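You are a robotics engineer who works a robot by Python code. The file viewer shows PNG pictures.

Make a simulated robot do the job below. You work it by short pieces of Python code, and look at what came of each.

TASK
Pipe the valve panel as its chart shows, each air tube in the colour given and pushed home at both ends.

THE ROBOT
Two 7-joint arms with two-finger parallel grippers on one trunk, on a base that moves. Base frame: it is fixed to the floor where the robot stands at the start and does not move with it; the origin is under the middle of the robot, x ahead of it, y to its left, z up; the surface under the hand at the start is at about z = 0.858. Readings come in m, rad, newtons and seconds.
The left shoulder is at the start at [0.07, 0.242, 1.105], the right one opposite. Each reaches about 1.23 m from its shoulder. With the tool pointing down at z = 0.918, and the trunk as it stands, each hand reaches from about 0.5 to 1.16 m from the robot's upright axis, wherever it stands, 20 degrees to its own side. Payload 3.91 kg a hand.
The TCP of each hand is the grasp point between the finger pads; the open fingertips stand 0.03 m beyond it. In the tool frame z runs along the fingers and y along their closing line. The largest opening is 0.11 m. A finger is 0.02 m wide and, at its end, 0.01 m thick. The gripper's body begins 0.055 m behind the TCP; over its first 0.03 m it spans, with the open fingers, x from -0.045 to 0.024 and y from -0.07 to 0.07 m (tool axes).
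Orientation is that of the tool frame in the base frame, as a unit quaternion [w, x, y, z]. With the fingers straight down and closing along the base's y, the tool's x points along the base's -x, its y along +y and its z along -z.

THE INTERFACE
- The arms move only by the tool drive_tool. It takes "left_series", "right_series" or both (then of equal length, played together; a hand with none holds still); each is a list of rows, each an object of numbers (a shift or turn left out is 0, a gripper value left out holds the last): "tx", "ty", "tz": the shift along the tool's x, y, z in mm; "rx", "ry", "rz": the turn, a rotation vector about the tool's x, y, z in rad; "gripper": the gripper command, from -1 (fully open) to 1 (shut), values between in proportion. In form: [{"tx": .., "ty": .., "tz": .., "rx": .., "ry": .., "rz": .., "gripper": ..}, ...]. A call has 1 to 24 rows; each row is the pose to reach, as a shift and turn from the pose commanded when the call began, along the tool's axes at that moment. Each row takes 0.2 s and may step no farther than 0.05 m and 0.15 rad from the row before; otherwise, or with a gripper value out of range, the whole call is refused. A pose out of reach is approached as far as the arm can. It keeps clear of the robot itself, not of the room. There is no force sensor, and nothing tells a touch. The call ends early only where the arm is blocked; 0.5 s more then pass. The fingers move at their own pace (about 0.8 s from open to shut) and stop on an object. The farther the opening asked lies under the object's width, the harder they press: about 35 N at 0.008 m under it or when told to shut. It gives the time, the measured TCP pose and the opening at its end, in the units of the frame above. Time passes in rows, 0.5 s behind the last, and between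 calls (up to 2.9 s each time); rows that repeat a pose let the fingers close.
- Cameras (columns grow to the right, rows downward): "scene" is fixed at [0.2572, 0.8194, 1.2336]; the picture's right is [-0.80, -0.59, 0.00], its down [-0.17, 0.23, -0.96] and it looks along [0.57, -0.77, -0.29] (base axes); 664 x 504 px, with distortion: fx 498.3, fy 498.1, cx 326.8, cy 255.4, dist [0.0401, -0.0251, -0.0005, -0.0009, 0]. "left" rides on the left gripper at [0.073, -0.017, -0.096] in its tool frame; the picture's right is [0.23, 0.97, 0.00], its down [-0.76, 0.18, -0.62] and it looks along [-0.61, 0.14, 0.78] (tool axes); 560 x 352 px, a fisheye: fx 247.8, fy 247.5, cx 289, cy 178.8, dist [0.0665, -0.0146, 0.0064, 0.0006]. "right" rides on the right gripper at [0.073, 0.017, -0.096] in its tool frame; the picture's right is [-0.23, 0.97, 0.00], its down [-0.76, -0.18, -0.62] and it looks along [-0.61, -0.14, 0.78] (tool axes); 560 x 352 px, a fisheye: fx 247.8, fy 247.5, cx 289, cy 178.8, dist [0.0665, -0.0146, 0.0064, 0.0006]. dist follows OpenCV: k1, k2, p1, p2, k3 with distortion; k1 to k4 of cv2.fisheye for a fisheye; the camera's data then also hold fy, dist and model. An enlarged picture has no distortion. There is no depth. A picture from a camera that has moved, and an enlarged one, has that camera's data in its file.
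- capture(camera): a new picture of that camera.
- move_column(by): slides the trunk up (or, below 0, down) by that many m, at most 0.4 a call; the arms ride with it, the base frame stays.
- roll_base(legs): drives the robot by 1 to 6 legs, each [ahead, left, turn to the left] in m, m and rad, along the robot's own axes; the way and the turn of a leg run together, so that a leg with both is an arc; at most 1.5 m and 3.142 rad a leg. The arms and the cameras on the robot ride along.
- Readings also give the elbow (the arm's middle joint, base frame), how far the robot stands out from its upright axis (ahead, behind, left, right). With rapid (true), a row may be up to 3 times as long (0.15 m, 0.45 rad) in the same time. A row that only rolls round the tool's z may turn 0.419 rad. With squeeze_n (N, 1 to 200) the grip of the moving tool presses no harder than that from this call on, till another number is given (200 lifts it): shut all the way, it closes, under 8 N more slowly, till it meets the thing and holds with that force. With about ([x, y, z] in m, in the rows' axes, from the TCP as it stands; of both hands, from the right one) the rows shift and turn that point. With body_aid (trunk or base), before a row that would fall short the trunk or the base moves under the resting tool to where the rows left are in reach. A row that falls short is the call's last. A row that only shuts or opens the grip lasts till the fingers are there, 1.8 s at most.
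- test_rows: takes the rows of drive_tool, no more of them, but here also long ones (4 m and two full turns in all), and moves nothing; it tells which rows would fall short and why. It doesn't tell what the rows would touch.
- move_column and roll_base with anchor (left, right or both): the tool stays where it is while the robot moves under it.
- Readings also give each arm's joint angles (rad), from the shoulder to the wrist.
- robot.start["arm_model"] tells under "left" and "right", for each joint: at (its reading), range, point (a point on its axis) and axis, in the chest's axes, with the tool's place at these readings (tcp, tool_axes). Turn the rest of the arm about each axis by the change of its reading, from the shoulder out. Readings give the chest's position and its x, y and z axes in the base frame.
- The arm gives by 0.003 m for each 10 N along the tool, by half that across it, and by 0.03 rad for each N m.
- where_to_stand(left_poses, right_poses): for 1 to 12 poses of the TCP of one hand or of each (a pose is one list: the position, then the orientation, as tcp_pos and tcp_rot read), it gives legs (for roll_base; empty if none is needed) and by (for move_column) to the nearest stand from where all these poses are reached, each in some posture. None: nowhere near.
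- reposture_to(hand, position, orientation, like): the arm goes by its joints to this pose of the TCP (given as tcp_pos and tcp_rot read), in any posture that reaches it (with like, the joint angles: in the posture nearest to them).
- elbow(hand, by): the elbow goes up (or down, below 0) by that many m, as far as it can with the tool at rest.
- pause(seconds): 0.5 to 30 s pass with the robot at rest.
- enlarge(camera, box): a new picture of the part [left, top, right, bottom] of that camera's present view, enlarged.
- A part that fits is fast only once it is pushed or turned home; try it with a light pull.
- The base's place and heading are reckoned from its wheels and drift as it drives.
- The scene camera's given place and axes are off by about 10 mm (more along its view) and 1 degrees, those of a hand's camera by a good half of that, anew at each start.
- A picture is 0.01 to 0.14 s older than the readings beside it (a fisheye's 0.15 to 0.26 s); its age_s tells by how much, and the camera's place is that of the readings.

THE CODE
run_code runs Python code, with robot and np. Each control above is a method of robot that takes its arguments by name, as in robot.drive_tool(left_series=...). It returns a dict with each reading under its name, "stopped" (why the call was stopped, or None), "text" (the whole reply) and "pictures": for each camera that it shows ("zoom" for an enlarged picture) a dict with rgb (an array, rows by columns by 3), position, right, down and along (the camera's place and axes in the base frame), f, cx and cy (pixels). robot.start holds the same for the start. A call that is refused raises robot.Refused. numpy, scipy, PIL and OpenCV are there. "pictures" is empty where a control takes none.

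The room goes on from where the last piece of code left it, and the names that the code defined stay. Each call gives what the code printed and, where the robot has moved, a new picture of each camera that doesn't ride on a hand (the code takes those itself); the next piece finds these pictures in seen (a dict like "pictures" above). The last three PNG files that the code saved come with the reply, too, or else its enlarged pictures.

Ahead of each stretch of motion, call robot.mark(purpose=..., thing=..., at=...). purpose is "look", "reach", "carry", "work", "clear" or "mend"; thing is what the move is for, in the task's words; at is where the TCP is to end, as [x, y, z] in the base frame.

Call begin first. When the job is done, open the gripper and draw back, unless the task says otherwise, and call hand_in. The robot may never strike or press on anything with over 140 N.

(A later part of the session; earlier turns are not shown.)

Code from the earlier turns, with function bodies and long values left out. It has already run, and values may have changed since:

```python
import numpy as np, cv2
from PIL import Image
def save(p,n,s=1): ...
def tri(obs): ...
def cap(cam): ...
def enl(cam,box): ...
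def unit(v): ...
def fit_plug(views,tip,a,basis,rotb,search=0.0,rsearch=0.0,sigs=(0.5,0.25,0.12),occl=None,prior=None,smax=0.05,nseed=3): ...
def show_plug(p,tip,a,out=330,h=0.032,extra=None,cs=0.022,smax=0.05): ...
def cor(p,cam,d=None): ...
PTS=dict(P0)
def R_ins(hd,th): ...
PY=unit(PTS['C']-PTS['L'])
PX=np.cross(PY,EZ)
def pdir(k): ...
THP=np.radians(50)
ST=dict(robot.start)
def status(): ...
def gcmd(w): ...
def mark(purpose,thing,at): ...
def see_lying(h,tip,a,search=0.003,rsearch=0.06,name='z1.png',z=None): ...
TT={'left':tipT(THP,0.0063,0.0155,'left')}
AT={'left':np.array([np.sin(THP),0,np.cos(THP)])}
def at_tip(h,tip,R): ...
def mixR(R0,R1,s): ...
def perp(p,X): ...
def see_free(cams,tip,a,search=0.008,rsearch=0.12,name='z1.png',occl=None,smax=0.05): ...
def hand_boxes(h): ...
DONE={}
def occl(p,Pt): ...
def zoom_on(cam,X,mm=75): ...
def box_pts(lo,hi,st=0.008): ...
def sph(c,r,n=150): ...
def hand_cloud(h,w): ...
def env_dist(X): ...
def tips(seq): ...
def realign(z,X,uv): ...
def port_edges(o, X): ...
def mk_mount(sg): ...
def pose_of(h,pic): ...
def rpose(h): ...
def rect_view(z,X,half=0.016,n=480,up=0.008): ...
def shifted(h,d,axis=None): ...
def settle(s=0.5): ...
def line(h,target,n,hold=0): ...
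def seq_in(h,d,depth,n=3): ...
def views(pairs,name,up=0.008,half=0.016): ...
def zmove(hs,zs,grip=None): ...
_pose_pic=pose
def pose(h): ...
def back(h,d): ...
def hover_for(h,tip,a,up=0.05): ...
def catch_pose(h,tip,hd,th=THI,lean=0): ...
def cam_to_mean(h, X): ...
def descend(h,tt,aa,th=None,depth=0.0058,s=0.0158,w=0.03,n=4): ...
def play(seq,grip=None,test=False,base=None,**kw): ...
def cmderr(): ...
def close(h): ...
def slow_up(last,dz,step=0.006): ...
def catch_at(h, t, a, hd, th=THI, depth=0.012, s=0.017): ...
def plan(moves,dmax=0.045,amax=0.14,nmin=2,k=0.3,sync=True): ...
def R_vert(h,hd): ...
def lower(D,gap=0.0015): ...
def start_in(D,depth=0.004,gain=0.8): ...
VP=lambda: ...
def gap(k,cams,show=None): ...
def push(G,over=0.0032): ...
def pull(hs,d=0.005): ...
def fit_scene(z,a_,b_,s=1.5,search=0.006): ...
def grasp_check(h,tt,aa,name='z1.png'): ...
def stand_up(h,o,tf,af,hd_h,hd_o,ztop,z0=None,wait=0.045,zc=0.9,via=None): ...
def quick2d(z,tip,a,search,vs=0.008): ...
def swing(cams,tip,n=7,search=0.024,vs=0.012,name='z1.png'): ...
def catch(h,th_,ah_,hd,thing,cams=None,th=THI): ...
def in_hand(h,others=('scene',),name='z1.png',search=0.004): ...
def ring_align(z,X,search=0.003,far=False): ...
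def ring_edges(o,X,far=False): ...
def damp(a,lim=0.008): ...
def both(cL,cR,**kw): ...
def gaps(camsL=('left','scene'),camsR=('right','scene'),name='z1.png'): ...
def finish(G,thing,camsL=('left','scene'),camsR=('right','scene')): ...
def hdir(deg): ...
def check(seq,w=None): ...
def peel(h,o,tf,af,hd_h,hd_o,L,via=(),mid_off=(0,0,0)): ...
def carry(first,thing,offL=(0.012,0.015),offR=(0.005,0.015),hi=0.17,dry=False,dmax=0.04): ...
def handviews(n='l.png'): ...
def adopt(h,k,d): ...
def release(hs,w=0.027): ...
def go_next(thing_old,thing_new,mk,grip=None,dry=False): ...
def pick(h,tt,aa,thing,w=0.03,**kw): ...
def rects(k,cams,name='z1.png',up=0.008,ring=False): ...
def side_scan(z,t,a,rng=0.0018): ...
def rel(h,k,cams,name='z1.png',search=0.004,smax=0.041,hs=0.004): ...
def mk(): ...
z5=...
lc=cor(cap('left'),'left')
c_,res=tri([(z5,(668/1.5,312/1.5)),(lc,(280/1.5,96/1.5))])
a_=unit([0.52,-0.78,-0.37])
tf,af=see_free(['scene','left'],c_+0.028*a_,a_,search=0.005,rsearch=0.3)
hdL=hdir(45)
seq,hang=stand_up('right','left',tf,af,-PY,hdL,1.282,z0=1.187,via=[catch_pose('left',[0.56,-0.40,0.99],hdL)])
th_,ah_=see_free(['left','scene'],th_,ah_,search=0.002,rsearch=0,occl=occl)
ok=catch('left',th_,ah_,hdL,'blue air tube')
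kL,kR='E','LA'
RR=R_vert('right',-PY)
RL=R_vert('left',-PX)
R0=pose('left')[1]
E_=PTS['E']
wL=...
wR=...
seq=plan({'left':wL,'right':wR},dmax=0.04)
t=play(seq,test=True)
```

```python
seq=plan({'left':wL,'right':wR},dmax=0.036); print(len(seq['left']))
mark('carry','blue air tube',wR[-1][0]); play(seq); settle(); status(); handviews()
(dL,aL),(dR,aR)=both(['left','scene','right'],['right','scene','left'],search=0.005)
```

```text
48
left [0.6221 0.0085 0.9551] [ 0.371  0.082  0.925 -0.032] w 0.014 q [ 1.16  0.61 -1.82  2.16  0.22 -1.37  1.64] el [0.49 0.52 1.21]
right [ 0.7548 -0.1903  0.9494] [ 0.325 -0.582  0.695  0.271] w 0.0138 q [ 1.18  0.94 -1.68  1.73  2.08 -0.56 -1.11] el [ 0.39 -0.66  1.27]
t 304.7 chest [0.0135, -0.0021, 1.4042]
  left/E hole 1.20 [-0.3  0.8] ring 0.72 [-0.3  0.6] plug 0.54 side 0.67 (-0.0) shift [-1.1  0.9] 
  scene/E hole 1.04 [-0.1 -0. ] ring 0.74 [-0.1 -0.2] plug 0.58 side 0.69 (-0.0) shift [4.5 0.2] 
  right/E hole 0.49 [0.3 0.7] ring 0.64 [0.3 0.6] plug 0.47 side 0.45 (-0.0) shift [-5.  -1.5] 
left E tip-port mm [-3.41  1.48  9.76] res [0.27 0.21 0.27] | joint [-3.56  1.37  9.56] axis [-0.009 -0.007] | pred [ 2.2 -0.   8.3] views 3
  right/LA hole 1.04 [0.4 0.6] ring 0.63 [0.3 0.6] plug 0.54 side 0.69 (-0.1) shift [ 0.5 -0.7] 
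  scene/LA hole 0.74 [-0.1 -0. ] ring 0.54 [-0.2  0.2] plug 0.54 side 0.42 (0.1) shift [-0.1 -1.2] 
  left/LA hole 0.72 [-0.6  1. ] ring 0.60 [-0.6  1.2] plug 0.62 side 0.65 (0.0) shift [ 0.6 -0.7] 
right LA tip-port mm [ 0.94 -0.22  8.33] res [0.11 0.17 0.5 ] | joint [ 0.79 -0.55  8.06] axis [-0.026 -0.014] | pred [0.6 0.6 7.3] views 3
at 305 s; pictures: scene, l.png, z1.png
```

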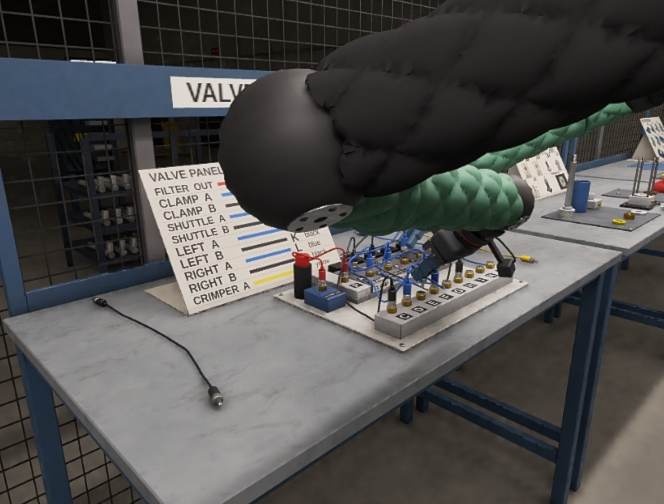

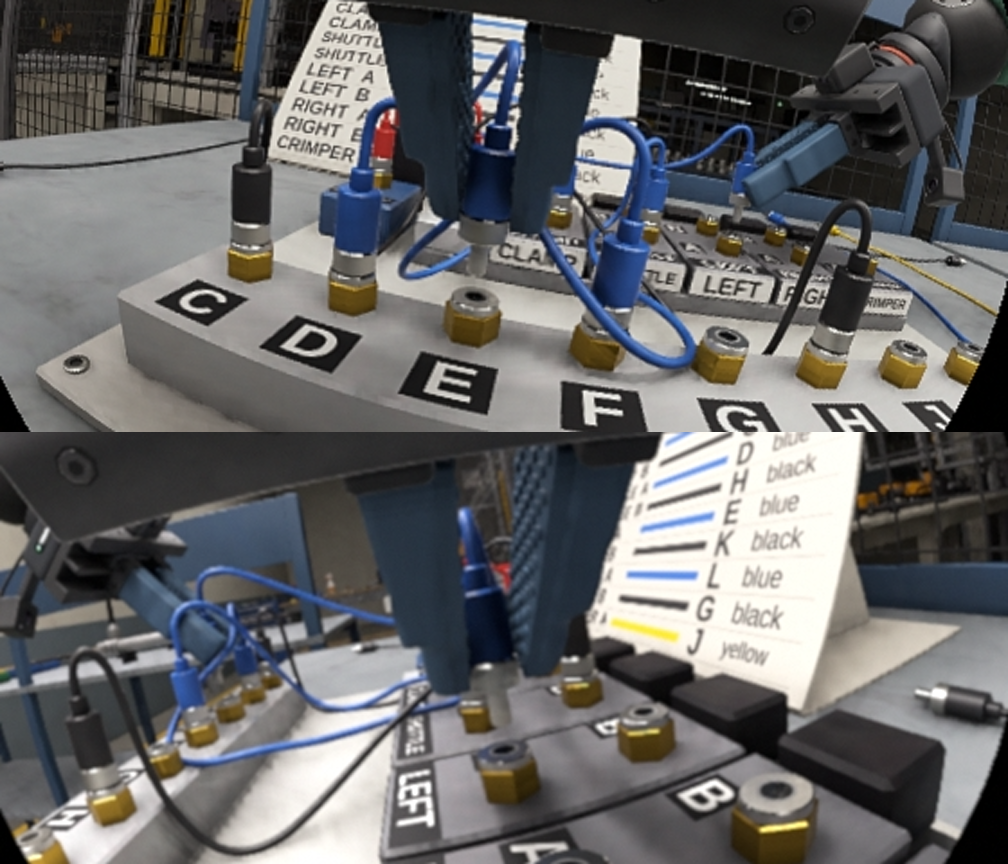

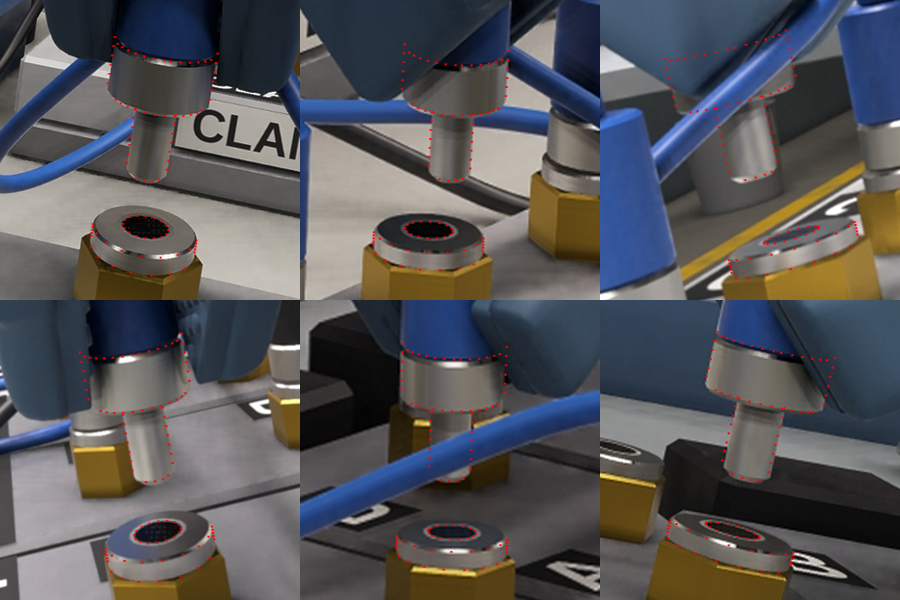

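```python
zs=zoom_on('scene',PTS['E']+[0,0,0.035],120); save(zs,'z1.png')
zl=zoom_on('left',PTS['E']+[0,0,0.035],130); zr=zoom_on('right',PTS['E']+[0,0,0.035],130)
Image.fromarray(np.hstack([zl['rgb'][::-1,::-1],zr['rgb'][::-1,::-1]])).save('z2.png')
```

```text
at 305 s; pictures: z1.png, z2.png
```

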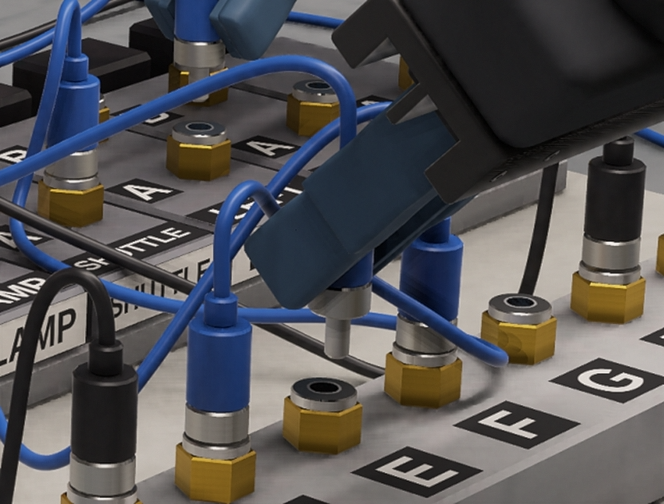

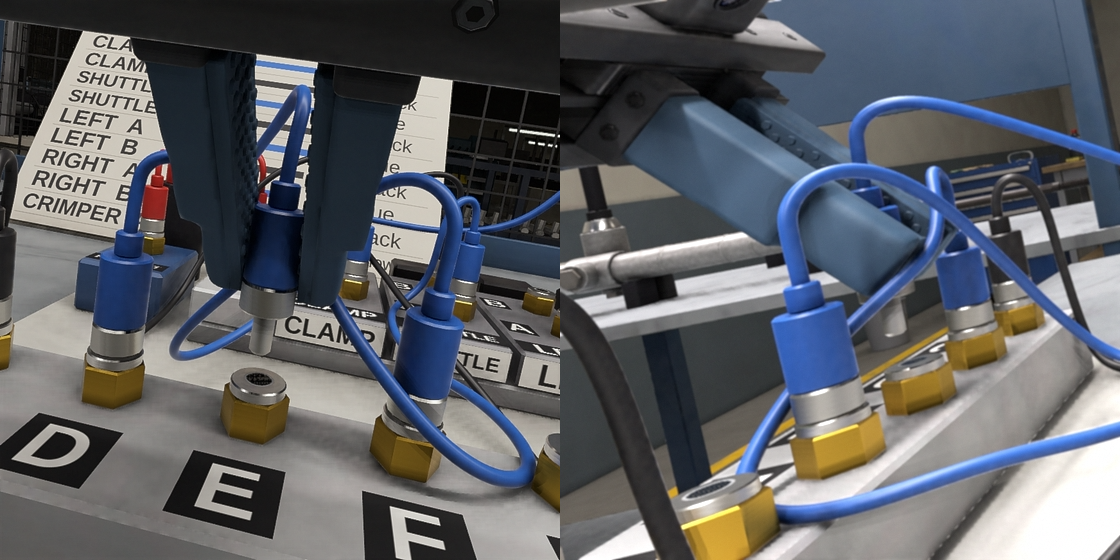

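```python
adopt('left',kL,dL); adopt('right',kR,dR)
mark('carry','blue air tube',pose('right')[0]-dR)
lower({'left':(dL,None),'right':(dR,None)},gap=0.002)
(dL,aL),(dR,aR)=both(['left','scene'],['right','left'],hs=0.003,search=0.003)
```

```text
left TT [ 0.0227 -0.0007  0.0384]
right TT [ 0.0163 -0.0007  0.0434]
  left/E hole 0.62 [-1.2 -0.4] ring 0.71 [-1.2 -0.5] plug 0.60 side 0.68 (-0.0) shift [ 0. -0.] 
  scene/E hole 0.91 [-0.1 -0. ] ring 0.74 [ 0.  -0.1] plug 0.63 side 0.72 (0.0) shift [-0.8  0.2] 
left E tip-port mm [-0.66 -0.03  2.06] res [0.09 0.18] | joint [-0.62 -0.17  1.9 ] axis [ 0.003 -0.008] | pred [-1.5  0.   2.3] views 2
  right/LA hole 1.00 [-0.2 -2.3] ring 0.65 [-0.1 -2.1] plug 0.58 side 0.64 (-0.1) shift [-0.9 -0.7] 
  left/LA hole 0.66 [-2.  -0.3] ring 0.64 [-2.  -0.1] plug 0.65 side 0.68 (0.0) shift [ 0.4 -0.3] 
right LA tip-port mm [ 0.89 -0.37  2.48] res [0.11 0.37] | joint [ 0.74 -0.63  2.23] axis [-0.02 -0.02] | pred [ 1.8 -0.6  1.7] views 2
at 306 s; pictures: scene, z1.png
```

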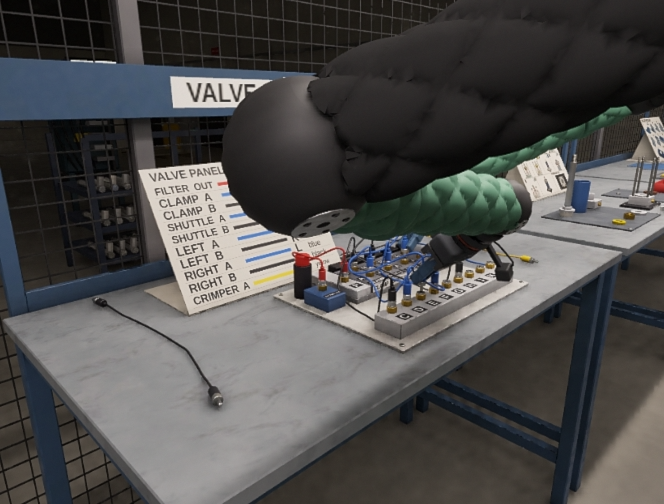

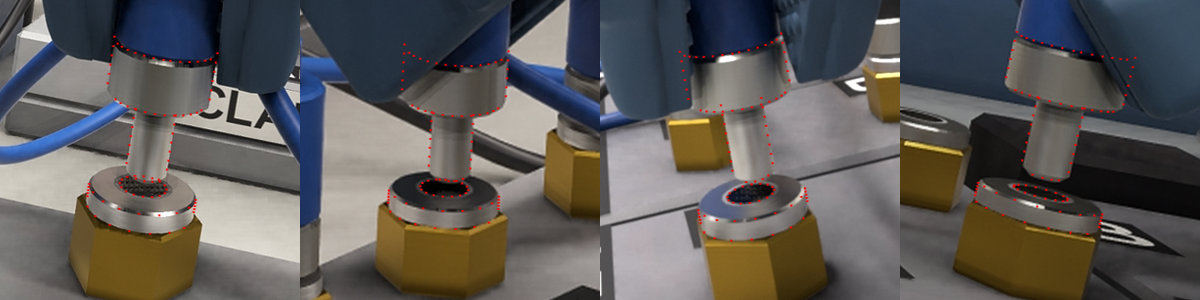

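```python
mark('work','blue air tube',pose('right')[0]-[0,0,0.0143])
start_in({'left':dL,'right':dR}); G=gaps(camsR=('right','left'),name='z3.png'); print(G)
if max(G.values())<0.0102: G=finish(G,'blue air tube',camsL=('left',),camsR=('right','left'))
```

```text
E [('left', 8.5, 0.56, 0.7), ('scene', 8.3, 0.56, 0.71)]
LA [('right', 8.7, 0.58, 0.63), ('left', 8.6, 0.66, 0.69)]
{'left': 0.008400000000000005, 'right': 0.008650000000000003}
E [('left', 0.0, 0.64, 0.73)]
LA [('right', -0.9, 0.66, 0.66), ('left', 0.0, 0.7, 0.74)]
E [('left', 0.2, 0.6, 0.78)]
LA [('right', 0.0, 0.65, 0.65), ('left', -0.5, 0.67, 0.73)]
at 311 s; pictures: scene, z3.png, z1.png, z2.png
```

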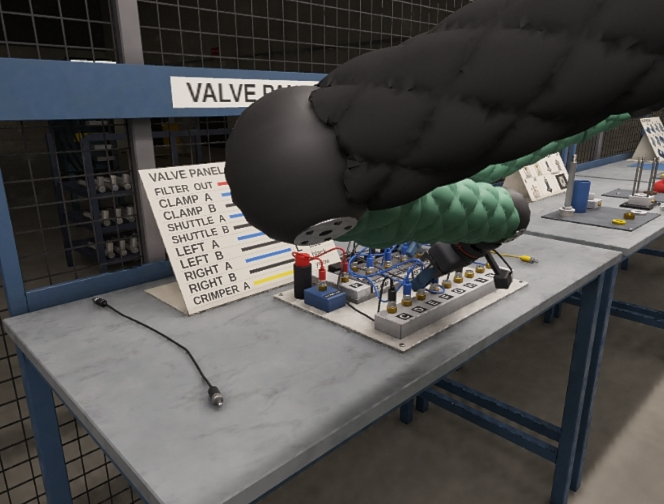

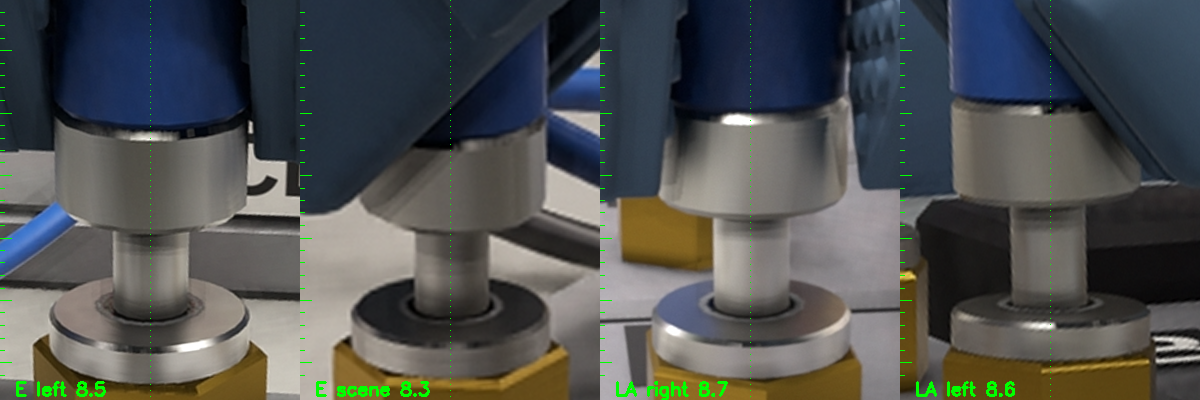

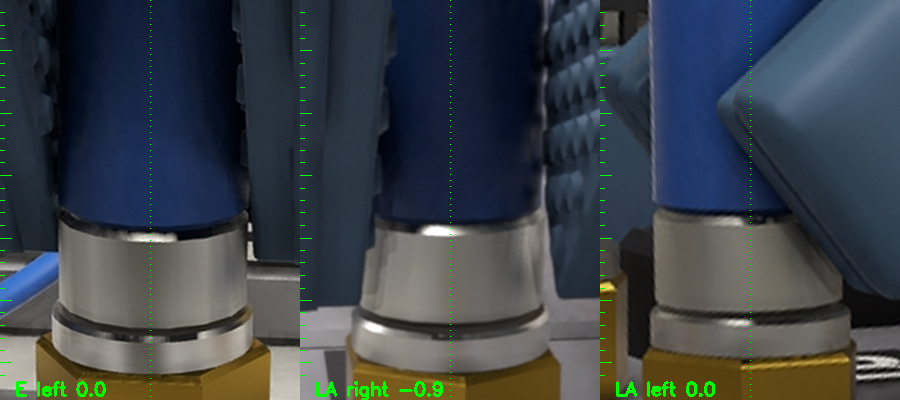

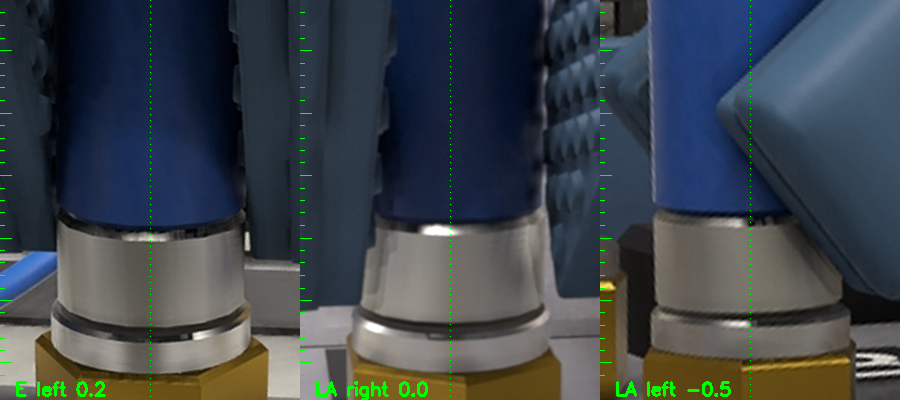

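```python
DONE.update(E='blue',LA='blue')
aa=pdir('k4R'); tt=PTS['pl_k4R']+0.022*aa; hv=hover_for('right',tt,aa); print(tt,aa)
def mk():
    bL=back('left',0.08); bR=back('right',0.08); cw=catch_pose('left',[0.55,-0.22,1.02],hdir(35))
    return {'left':[bL,(np.array([0.545,-0.04,1.055]),mixR(bL[1],cw[1],0.3)),cw],'right':[bR,(np.array([0.81,-0.45,1.05]),mixR(bR[1],hv[1],0.45)),hv]}
go_next('blue air tube',('black air tube','right'),mk,dry=True)
if go_next('blue air tube',('black air tube','right'),mk,grip={'left':{10:gcmd(0.06)},'right':{8:gcmd(0.032)}}):
    tt,aa=see_lying('right',tt,aa,search=0.005,rsearch=0.12)
    save(enl('scene',[330,215,540,360]),'z2.png')
```

```text
[ 0.8792 -0.7082  0.8569] [-0.1598 -0.9872  0.    ]
n 20 {'lblocks': (0.012, 0), 'lports': (0.003, 2), 'ljm': (0.153, 8), 'rblocks': (0.008, 0), 'rports': (0.003, 1), 'hands': (0.148, 0), 'arms': (0.237, 0)} end elbows {'left': array([0.55, 0.38, 1.18]), 'right': array([ 0.45, -0.61,  1.28])}
every row is in reach
spring {'left': array([0.2, 0.1, 1.9]), 'right': array([ 0.7, -2.2,  2.3])} 0.027 0.0267
n 20 {'lblocks': (0.014, 0), 'lports': (0.003, 2), 'ljm': (0.152, 8), 'rblocks': (0.01, 0), 'rports': (0.004, 1), 'hands': (0.15, 0), 'arms': (0.239, 0)} end elbows {'left': array([0.55, 0.38, 1.18]), 'right': array([ 0.45, -0.61,  1.28])}
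every row is in reach
left [ 0.5397 -0.2085  1.0643] [ 0.353  0.351  0.855 -0.144] w 0.0597 q [ 1.31  0.3  -1.79  2.19  0.43 -1.22  1.34] el [0.58 0.37 1.26]
right [ 0.8852 -0.665   0.9292] [-0.258 -0.609  0.717 -0.22 ] w 0.0319 q [ 1.48  0.78 -2.14  1.07  1.19 -1.35 -0.91] el [ 0.47 -0.6   1.35]
t 316.4 chest [0.0155, -0.0052, 1.4044]
plug [ 0.8779 -0.7088  0.8572] [-0.1724 -0.985   0.    ] score 0.52 free z [ 0.8781 -0.7091  0.8554] 0.56
at 316 s; pictures: scene, z1.png, z2.png
```

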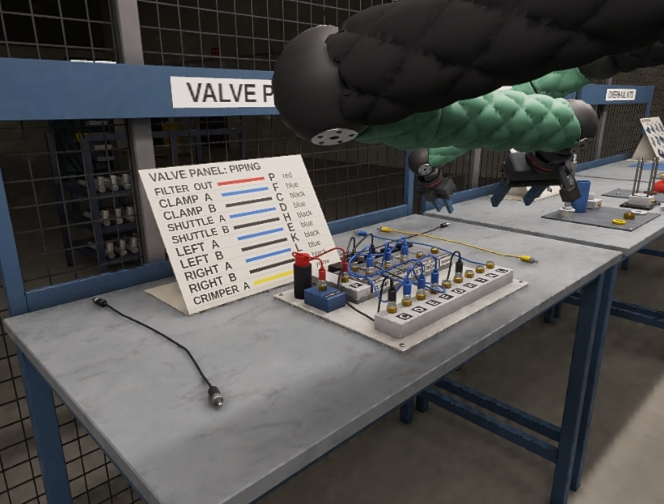

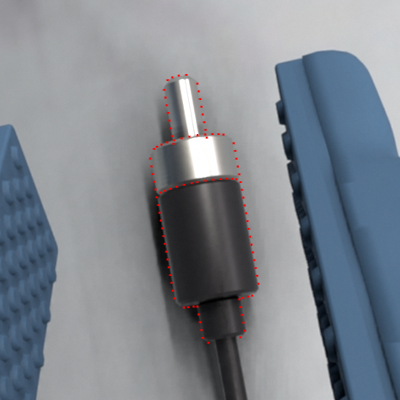

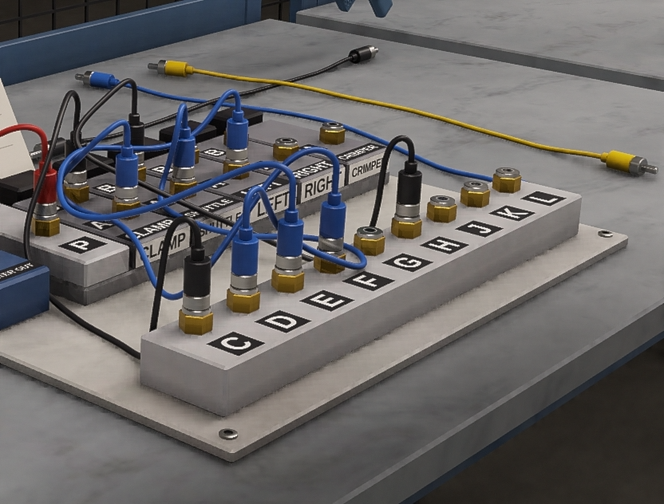

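```python
def pick(h,tt,aa,thing,w=0.03,dz=0.0,**kw):
    seq,pg=descend(h,tt,aa,**kw); seq={h:line(h,(pg+[0,0,dz],seq[h][-1][1]),4)}
    mark('reach',thing,pg); play(seq,grip={h:{0:gcmd(w)}} if abs(w-ST[h+'_gripper_width'])>0.0035 else None); settle()
    e,al=grasp_check(h,tt,aa)
    if e[2]<-0.0018 or al>0.0035 or al<-0.0015:
        print('correct',e); p,R=pose(h); d=aa*(al if not -0.0015<al<0.0035 else 0)+[0,0,min(e[2],0)]; play({h:line(h,(p+d,R),2)}); settle(); e,al=grasp_check(h,tt,aa)
    if e[2]>-0.002 and -0.002<al<0.004:
        TT[h]=TT[h]+AT[h]*al; return close(h)
    return False
ok=pick('right',tt,aa,'black air tube',s=0.0168,dz=-0.0012)
p,R=pose('right'); Rv_=R_ins(-PY,THP)
w=[(p+[-0.002,-0.012,0.04],R),at_tip('right',[0.845,-0.78,1.04],mixR(R,Rv_,0.4)),at_tip('right',[0.72,-0.75,1.15],mixR(R,Rv_,0.85)),at_tip('right',[0.58,-0.60,1.172],Rv_),at_tip('right',[0.53,-0.45,1.176],Rv_)]
seq=plan({'right':w},dmax=0.034); check(seq); t=play(seq,test=True); print(t)
if ok and 'every row' in t:
    mark('carry','black air tube',w[-1][0]); play(seq); settle(); status()
    z5=cor(enl('scene',[400,195,570,324]),'scene'); save(z5,'z2.png',1.5); save(cap('left'),'l.png',1.5)
```

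```text
plug minus wanted: along -1.2 side -0.7 up -1.2 score 0.41 c1 z 0.8519
width 0.0136
n 40 {'rtable': (0.002, 0), 'hands': (0.2, 39), 'arms': (0.273, 39)} end elbows {'left': array([0.53, 0.37, 1.15]), 'right': array([ 0.04, -0.79,  1.42])}
every row is in reach
left [ 0.5398 -0.2089  1.0655] [ 0.352  0.351  0.856 -0.144] w 0.0597 q [ 1.31  0.3  -1.79  2.18  0.43 -1.21  1.33] el [0.58 0.37 1.26]
right [ 0.5251 -0.469   1.2173] [ 0.324 -0.581  0.695  0.271] w 0.0136 q [ 1.55  1.72 -1.68  2.15  2.31 -1.04 -1.24] el [ 0.03 -0.78  1.4 ]
t 330.3 chest [0.0094, -0.0075, 1.4038]
at 331 s; pictures: scene, z1.png, z2.png, l.png
```

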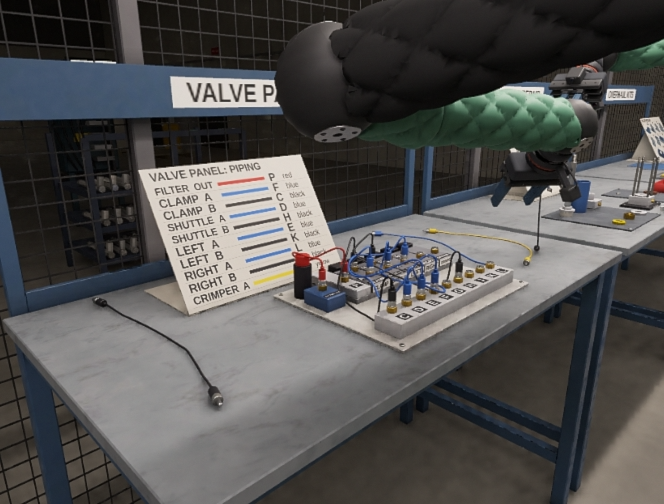

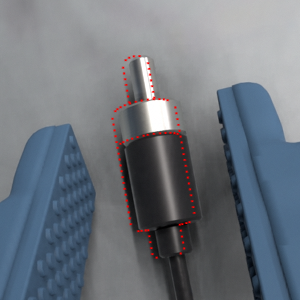

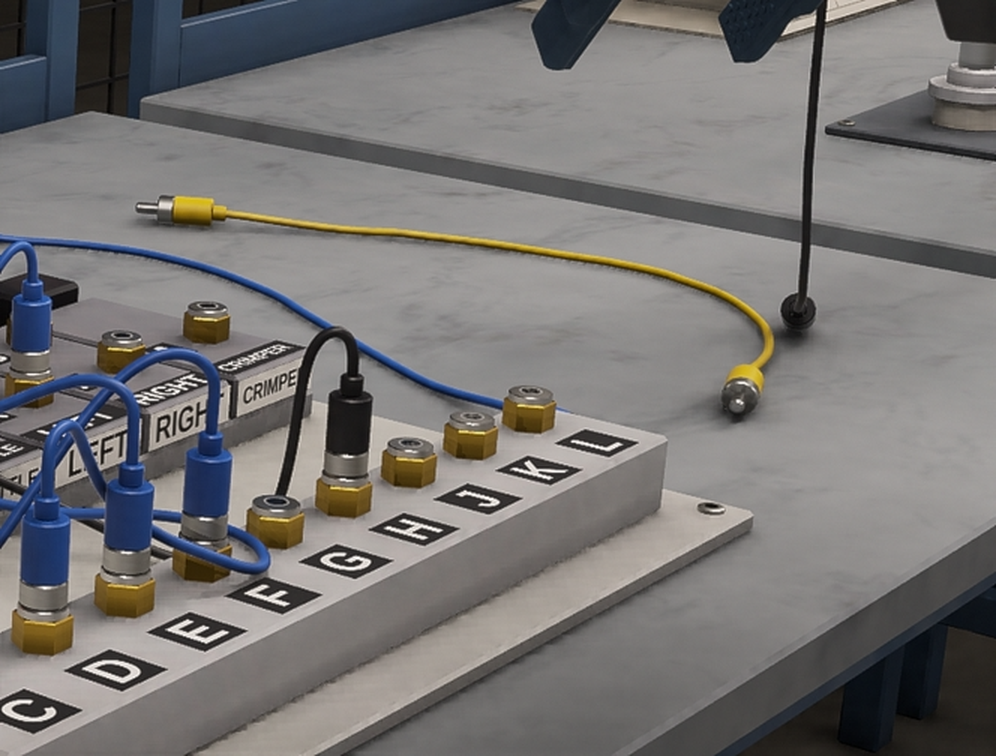

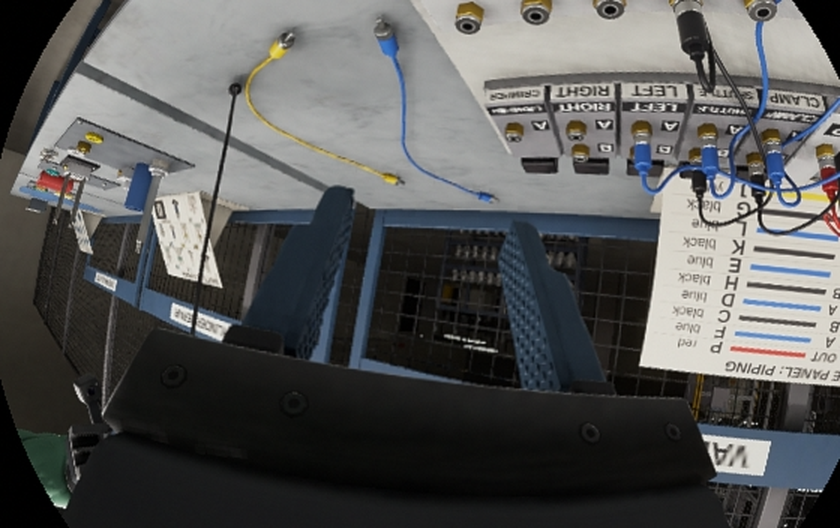

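```python
lc=cor(cap('left'),'left')
c_,res=tri([(z5,(798/1.5,313/1.5)),(lc,(235/1.5,89/1.5))]); a_=unit([0.2,-0.91,-0.36]); print(c_,res)
tf,af=see_free(['scene','left'],c_+0.028*a_,a_,search=0.005,rsearch=0.3)
if abs(tf[2]-0.851)>0.006: tf,af=c_+0.028*a_,a_
hdL=hdir(45)
seq,hang=stand_up('right','left',tf,af,-PY,hdL,1.282,z0=1.187,via=[catch_pose('left',[0.51,-0.41,0.99],hdL)]); check(seq); t=play(seq,test=True); print(t,hang)
if 'every row' in t:
    mark('carry','black air tube',seq['right'][-1][0]); play(seq); status(); settle(1.5)
    th_,ah_=swing(['scene','left'],[hang[0],hang[1],0.9],n=5,name='z2.png')
```

```text
[ 0.5676 -0.5595  0.8609] [0.0015 0.0015]
view scores [np.float64(0.65), np.float64(0.59)] tri res mm [1.5 1.5]
plug [ 0.5738 -0.5834  0.8535] [ 0.1961 -0.9164 -0.3489] 0.40
n 30 {'ljm': (0.196, 12), 'hands': (0.162, 7), 'arms': (0.173, 10)} end elbows {'left': array([0.47, 0.09, 1.07]), 'right': array([ 0.04, -0.79,  1.4 ])}
every row is in reach [ 0.571  -0.5706  0.8584]
left [ 0.5389 -0.5186  0.9558] [ 0.341  0.426  0.819 -0.177] w 0.0597 q [ 1.18 -0.24 -1.84  1.5   0.46 -0.96  1.17] el [0.54 0.08 1.2 ]
right [ 0.5636 -0.6136  1.3237] [ 0.323 -0.584  0.693  0.274] w 0.0136 q [ 1.66  1.71 -1.55  1.86  2.41 -1.4  -1.29] el [ 0.03 -0.78  1.4 ]
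t 338.3 chest [0.0097, -0.0105, 1.4048]
scene lat [-5.3 -5.4 -5.4 -5.3 -5.3] vert [2.8 2.7 2.8 2.8 2.8] sc [0.55 0.55 0.55 0.55 0.55]
left lat [0.9 0.9 0.9 0.9 0.9] vert [1.9 1.9 1.9 1.9 1.9] sc [0.56 0.56 0.56 0.56 0.55]
mean tip [ 0.58   -0.5833  0.8944] [ 0.0459 -0.0708 -0.9964] [0.2 0.2]
at 340 s; pictures: scene, z1.png, z2.png
```

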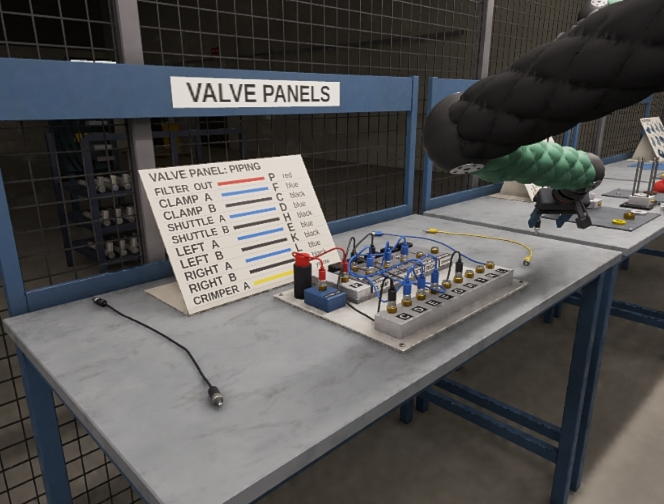

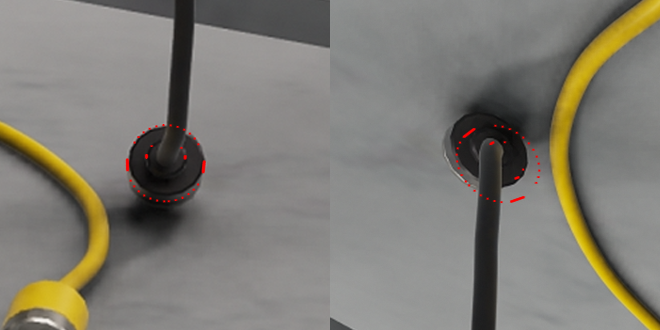

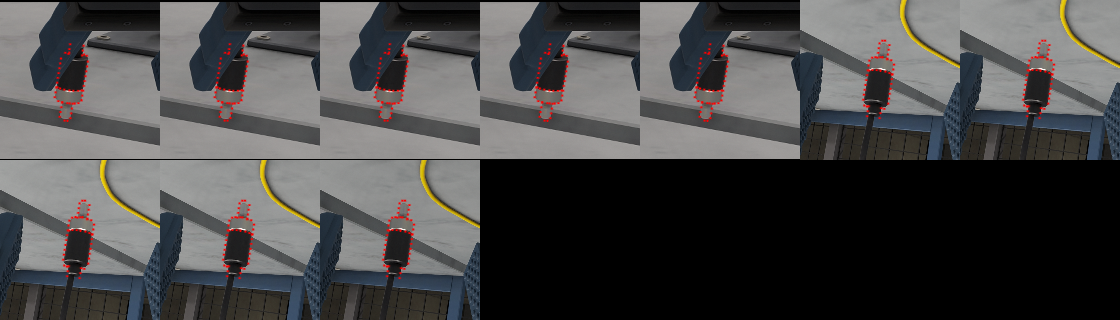

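```python
def own_fit(h,name='z1.png',dws=(-0.009,-0.006,-0.003,0,0.003)):
    p,R=_pose_pic(h); tip=p+R@TT[h]; a=R@AT[h]; c=tip-0.022*a; z=zoom_on(h,c,65); e1,e2,w=perp(z,c); a0=AT[h].copy(); out=[]
    def prior(t,aa):
        at=R.T@aa; return 0.004*((at[1]/0.02)**2+((np.arctan2(at[0],at[2])-np.arctan2(a0[0],a0[2]))/0.08)**2)
    for dw in dws:
        t,aa,sc=fit_plug([z],tip+dw*w,a,[e1,e2],[w],search=0.004,occl=occl,nseed=1,sigs=(0.35,),prior=prior)
        out.append(fit_plug([z],t,aa,[e1,e2,w*3],[w,R[:,1]*2],sigs=(0.2,0.1),occl=occl,prior=prior))
    print([(np.round(R.T@(t-p)*1e3,1).tolist(),round(float(s),2)) for t,aa,s in out])
    t,aa,sc=max(out,key=lambda o:o[2]); TT[h]=R.T@(t-p);AT[h]=R.T@aa
    print(h,TT[h],'ang %.1f %.1f'%(np.degrees(np.arctan2(AT[h][0],AT[h][2])),np.degrees(AT[h][1])))
    Image.fromarray(show_plug(z,t,aa,330)).save(name)
th_,ah_=see_free(['left','scene'],th_,ah_,search=0.002,rsearch=0,occl=occl)
ok=catch('left',th_+0.002*hdL,ah_,hdL,'black air tube')
if ok: own_fit('left'); in_hand('right',[],'z2.png')
```

```text
view scores [np.float64(0.6), np.float64(0.72)] tri res mm [0.2 0.2]
plug [ 0.5802 -0.5837  0.8942] [ 0.0412 -0.0739 -0.9964] 0.67
n 5 {'ljm': (0.128, 4), 'hands': (0.231, 3), 'arms': (0.227, 4)} end elbows {'left': array([0.5 , 0.05, 1.12]), 'right': array([ 0.04, -0.8 ,  1.4 ])}
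view scores [np.float64(0.62), np.float64(0.7)] tri res mm [0.6 0.6]
plug [ 0.5817 -0.5831  0.8947] [ 0.0557 -0.0956 -0.9939] 0.64
off: toward hand -2.9 side 2.7 up -0.4
width 0.0137
[([18.4, -1.5, 42.6], 0.56), ([20.2, -1.9, 39.7], 0.55), ([19.3, -1.7, 41.8], 0.53), ([18.5, -1.4, 43.8], 0.52), ([18.3, -1.4, 44.5], 0.5)]
left [ 0.0184 -0.0015  0.0426] ang 40.7 0.1
right [16.14 -0.16 44.59] was [16.5 -0.2 44.8] ang 50.0 -0.1 0.66
at 343 s; pictures: scene, z3.png, z1.png, z2.png
```

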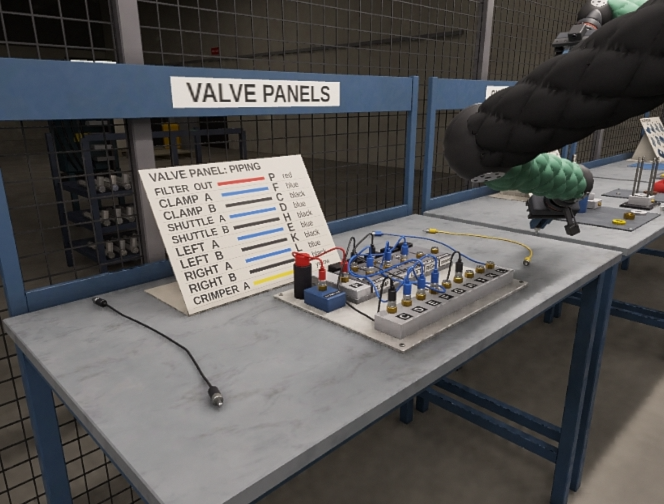

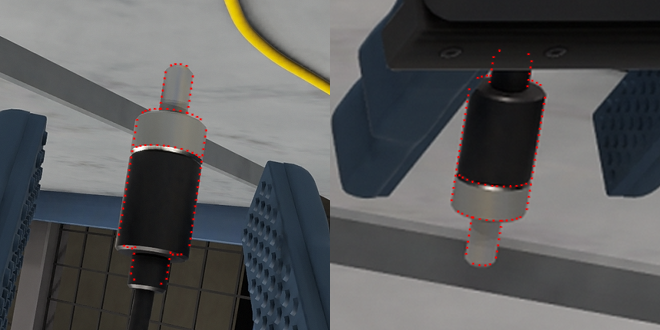

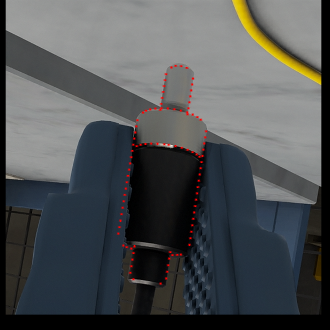

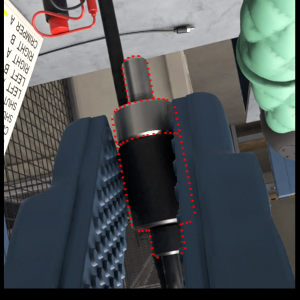

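```python
TT['left']=np.array([0.0193,-0.0016,0.0413]); AT['left']=np.array([np.sin(np.radians(42.5)),0,np.cos(np.radians(42.5))])
kL,kR='K','LB'
RR=R_vert('right',-PY); RL=R_vert('left',-PX); R0=pose('left')[1]
wL=[at_tip('left',[0.575,-0.48,0.99],mixR(R0,RL,0.3)),at_tip('left',[0.59,-0.27,1.05],mixR(R0,RL,0.85)),at_tip('left',PTS[kL]+[0.004,0.0,0.07],RL),at_tip('left',PTS[kL]+[0,0,0.015],RL),at_tip('left',PTS[kL]+[0,0,0.007],RL)]
wR=[at_tip('right',[0.66,-0.52,1.27],RR),at_tip('right',[0.78,-0.26,1.21],RR),at_tip('right',PTS[kR]+[0,0.03,0.19],RR),at_tip('right',PTS[kR]+[0,0.008,0.065],RR),at_tip('right',PTS[kR]+[0,0,0.007],RR)]
seq=plan({'left':wL,'right':wR},dmax=0.04); check(seq); tips(seq); t=play(seq,test=True); print(t)
if 'every row' in t:
    mark('carry','black air tube',wR[-1][0]); play(seq); settle(); status(); handviews()
    (dL,aL),(dR,aR)=both(['left','scene'],['right','scene','left'],search=0.006)
```

```text
n 33 {'lblocks': (0.032, 32), 'lports': (0.022, 32), 'ljm': (0.112, 0), 'rblocks': (0.028, 32), 'rports': (0.019, 29), 'hands': (0.114, 32), 'arms': (0.133, 32)} end elbows {'left': array([0.51, 0.32, 1.11]), 'right': array([ 0.38, -0.63,  1.17])}
boot span [0.387 0.385 0.38  0.372 0.359 0.343 0.325 0.309 0.297 0.288 0.28  0.273 0.268 0.262 0.258 0.254 0.251 0.248 0.247 0.248 0.248 0.246 0.24  0.233
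 0.226 0.219 0.214 0.211 0.209 0.209 0.208 0.208 0.208]
every row is in reach
left [ 0.5827 -0.2008  0.9511] [ 0.36   0.079  0.929 -0.032] w 0.0137 q [ 1.11  0.19 -1.78  1.96  0.29 -1.57  1.7 ] el [0.55 0.31 1.16]
right [ 0.8008 -0.2014  0.9504] [ 0.322 -0.583  0.696  0.27 ] w 0.0136 q [ 1.24  0.89 -1.72  1.61  2.2  -0.6  -1.21] el [ 0.42 -0.64  1.28]
t 352.0 chest [0.0135, -0.0042, 1.4042]
  left/K hole 1.27 [-1.3 -0.2] ring 0.78 [-1.2 -0. ] plug 0.57 side 0.71 (0.0) shift [-1.1 -0.3] 
  scene/K hole 0.43 [-0.  0.] ring 0.63 [-0.1  0. ] plug 0.65 side 0.72 (0.0) shift [ 0.5 -0.3] 
left K tip-port mm [-2.9   2.13  6.6 ] res [0.21 0.14] | joint [-3.13  2.21  6.39] axis [-0.02   0.008] | pred [-2.   1.   5.7] views 2
  right/LB hole 1.00 [ 0.2 -0.4] ring 0.65 [ 0.2 -0.7] plug 0.56 side 0.65 (0.0) shift [ 0.4 -0.4] 
  scene/LB hole 0.21 [ 2.2 -1.1] ring 0.61 [-0.3  0.3] plug 0.41 side 0.70 (-1.8) shift [-0.4 -0.4] DROPPED
  left/LB hole 0.17 [-1.1  3.5] ring 0.00 [0. 0.] plug 0.00 side 0.00 (0.0) shift [-6. -6.] DROPPED
right LB tip-port mm [ 1.45 -2.52  7.58] res [0.17] | joint [ 1.44 -2.55  7.46] axis [0.003 0.002] | pred [ 1.  -2.6  7.1] views 1
at 352 s; pictures: scene, l.png, z1.png
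```

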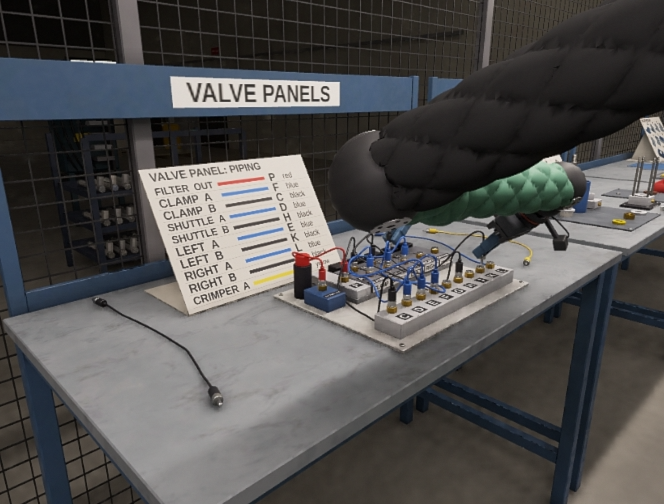

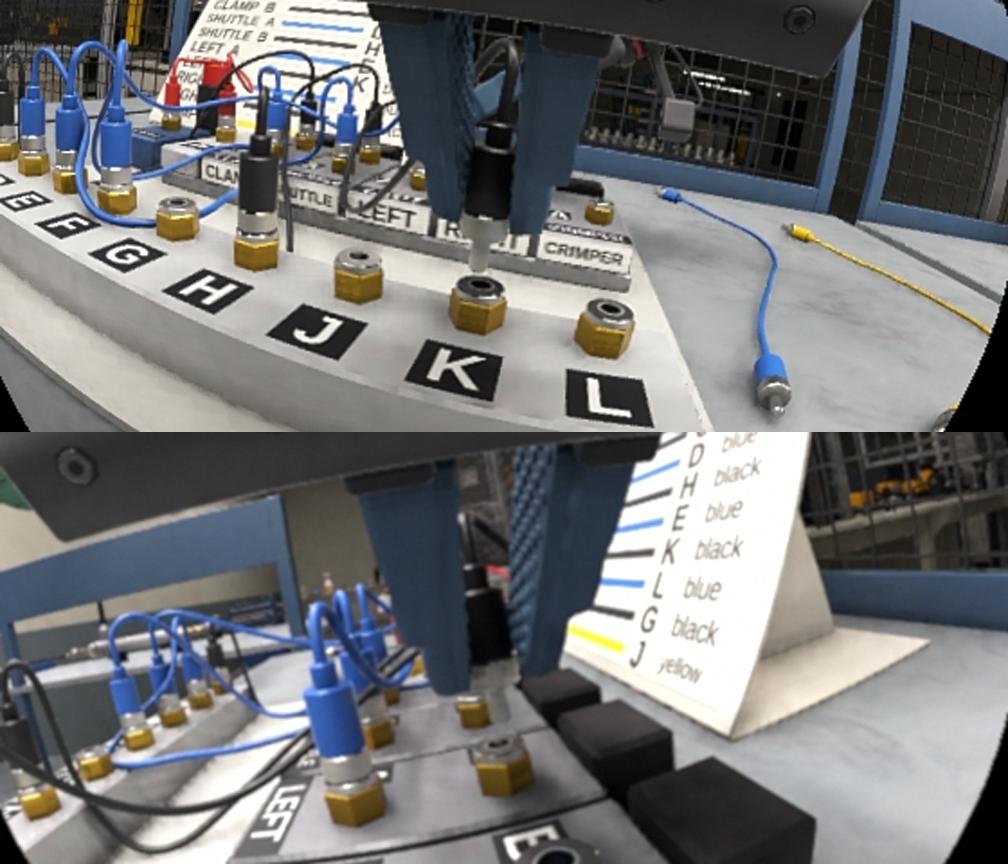

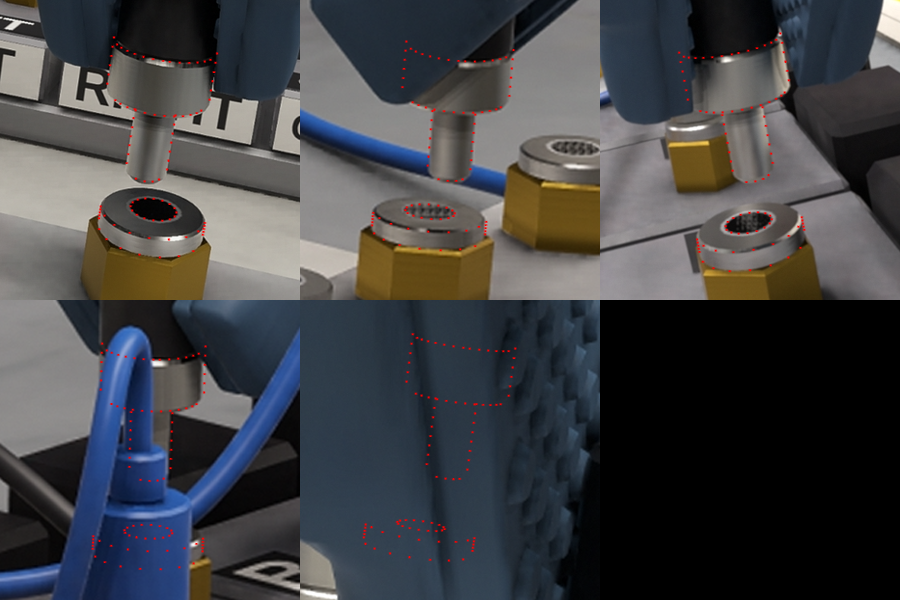

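```python
rects('LB',['right','scene'],'z2.png',up=0.010)
```

```text
Traceback (most recent call last):
  File "code121", line 2, in <module>
    rects('LB',['right','scene'],'z2.png',up=0.010)
    ~~~~~^^^^^^^^^^^^^^^^^^^^^^^^^^^^^^^^^^^^^^^^^^
  File "code100", line 9, in rects
    im,el,az=rect_view(z,X,n=640,up=up); print(c,'el %.1f az %.1f'%(el,az),'20 px per mm, centre col 240, port row',320+up*2e4); ims.append(im)
             ~~~~~~~~~^^^^^^^^^^^^^^^^^
  File "code43", line 11, in rect_view
    y=int(round(n/2+(up-mm*1e-3)*n/2/half)); im[y,:(12 if mm%5==0 else 5)]=(0,255,0)
                                             ~~^^^^^^^^^^^^^^^^^^^^^^^^^^^
IndexError: index 640 is out of bounds for axis 0 with size 640
at 352 s; pictures: 1606_zoom.png
```

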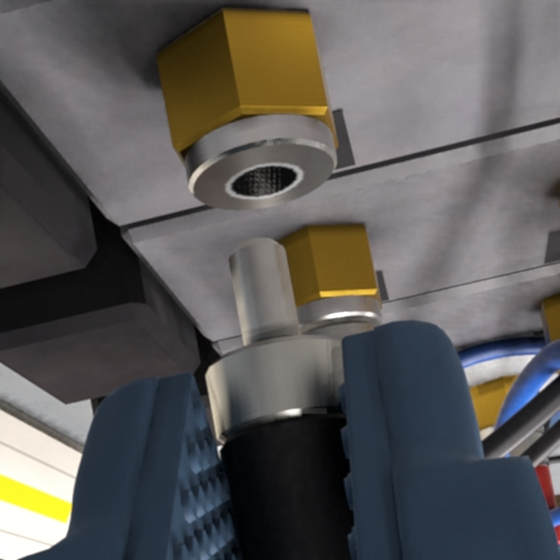

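```python
rects('LB',['right','scene'],'z2.png',up=0.009)
```

```text
right el 23.3 az 74.2 20 px per mm, centre col 240, port row 500.0
scene el 16.9 az -61.3 20 px per mm, centre col 240, port row 500.0
at 352 s; pictures: z2.png
```

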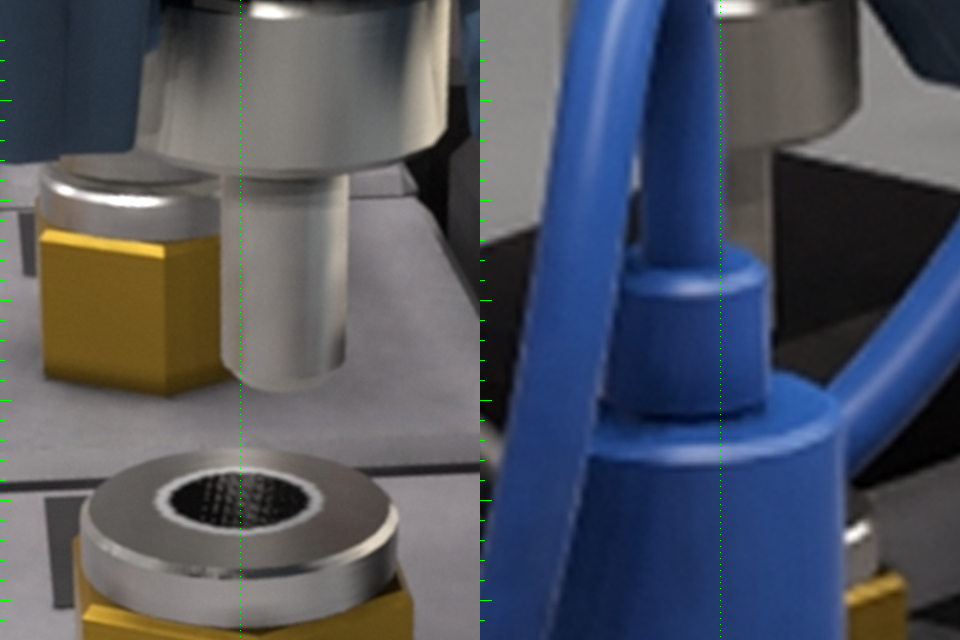

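```python
dR=np.array([0.0016,-0.00235,0.0076]); adopt('left',kL,dL); adopt('right',kR,dR)
mark('carry','black air tube',pose('right')[0]-dR)
lower({'left':(dL,None),'right':(dR,None)},gap=0.002)
(dL,aL),(dR,aR)=both(['left','scene'],['right','scene'],hs=0.003,search=0.003)
rects('LB',['right','scene'],'z2.png',up=0.009)
```

```text
left TT [ 0.0195 -0.0006  0.0399]
right TT [ 0.0155 -0.0007  0.0445]
  left/K hole 1.08 [-0.8 -1.1] ring 0.76 [-0.7 -1.1] plug 0.55 side 0.71 (0.0) shift [-0.8  0.5] 
  scene/K hole 0.45 [-0.   0.1] ring 0.64 [-0.1  0.1] plug 0.61 side 0.67 (0.0) shift [-0.3 -0.1] 
left K tip-port mm [ 0.2 -0.4  2.1] res [0.28 0.48] | joint [ 0.04 -0.45  2.36] axis [-0.02  -0.002] | pred [ 0.2 -1.2  2.3] views 2
  right/LB hole 0.63 [-1.  -1.2] ring 0.67 [-1.  -1.3] plug 0.53 side 0.61 (0.0) shift [-0.7 -1.3] 
  scene/LB hole 0.17 [ 0.9 -1.1] ring 0.62 [-0.2  0.3] plug 0.74 side 0.00 (0.0) shift [ 0.7 -0.9] 
right LB tip-port mm [-0.94 -0.53  1.49] res [0.13 0.4 ] | joint [-0.73 -0.03  1.03] axis [ 0.016 -0.005] | pred [-0.2 -0.7 -0. ] views 2
right el 20.6 az 73.3 20 px per mm, centre col 240, port row 500.0
scene el 16.9 az -61.3 20 px per mm, centre col 240, port row 500.0
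at 354 s; pictures: scene, z1.png, z2.png
```

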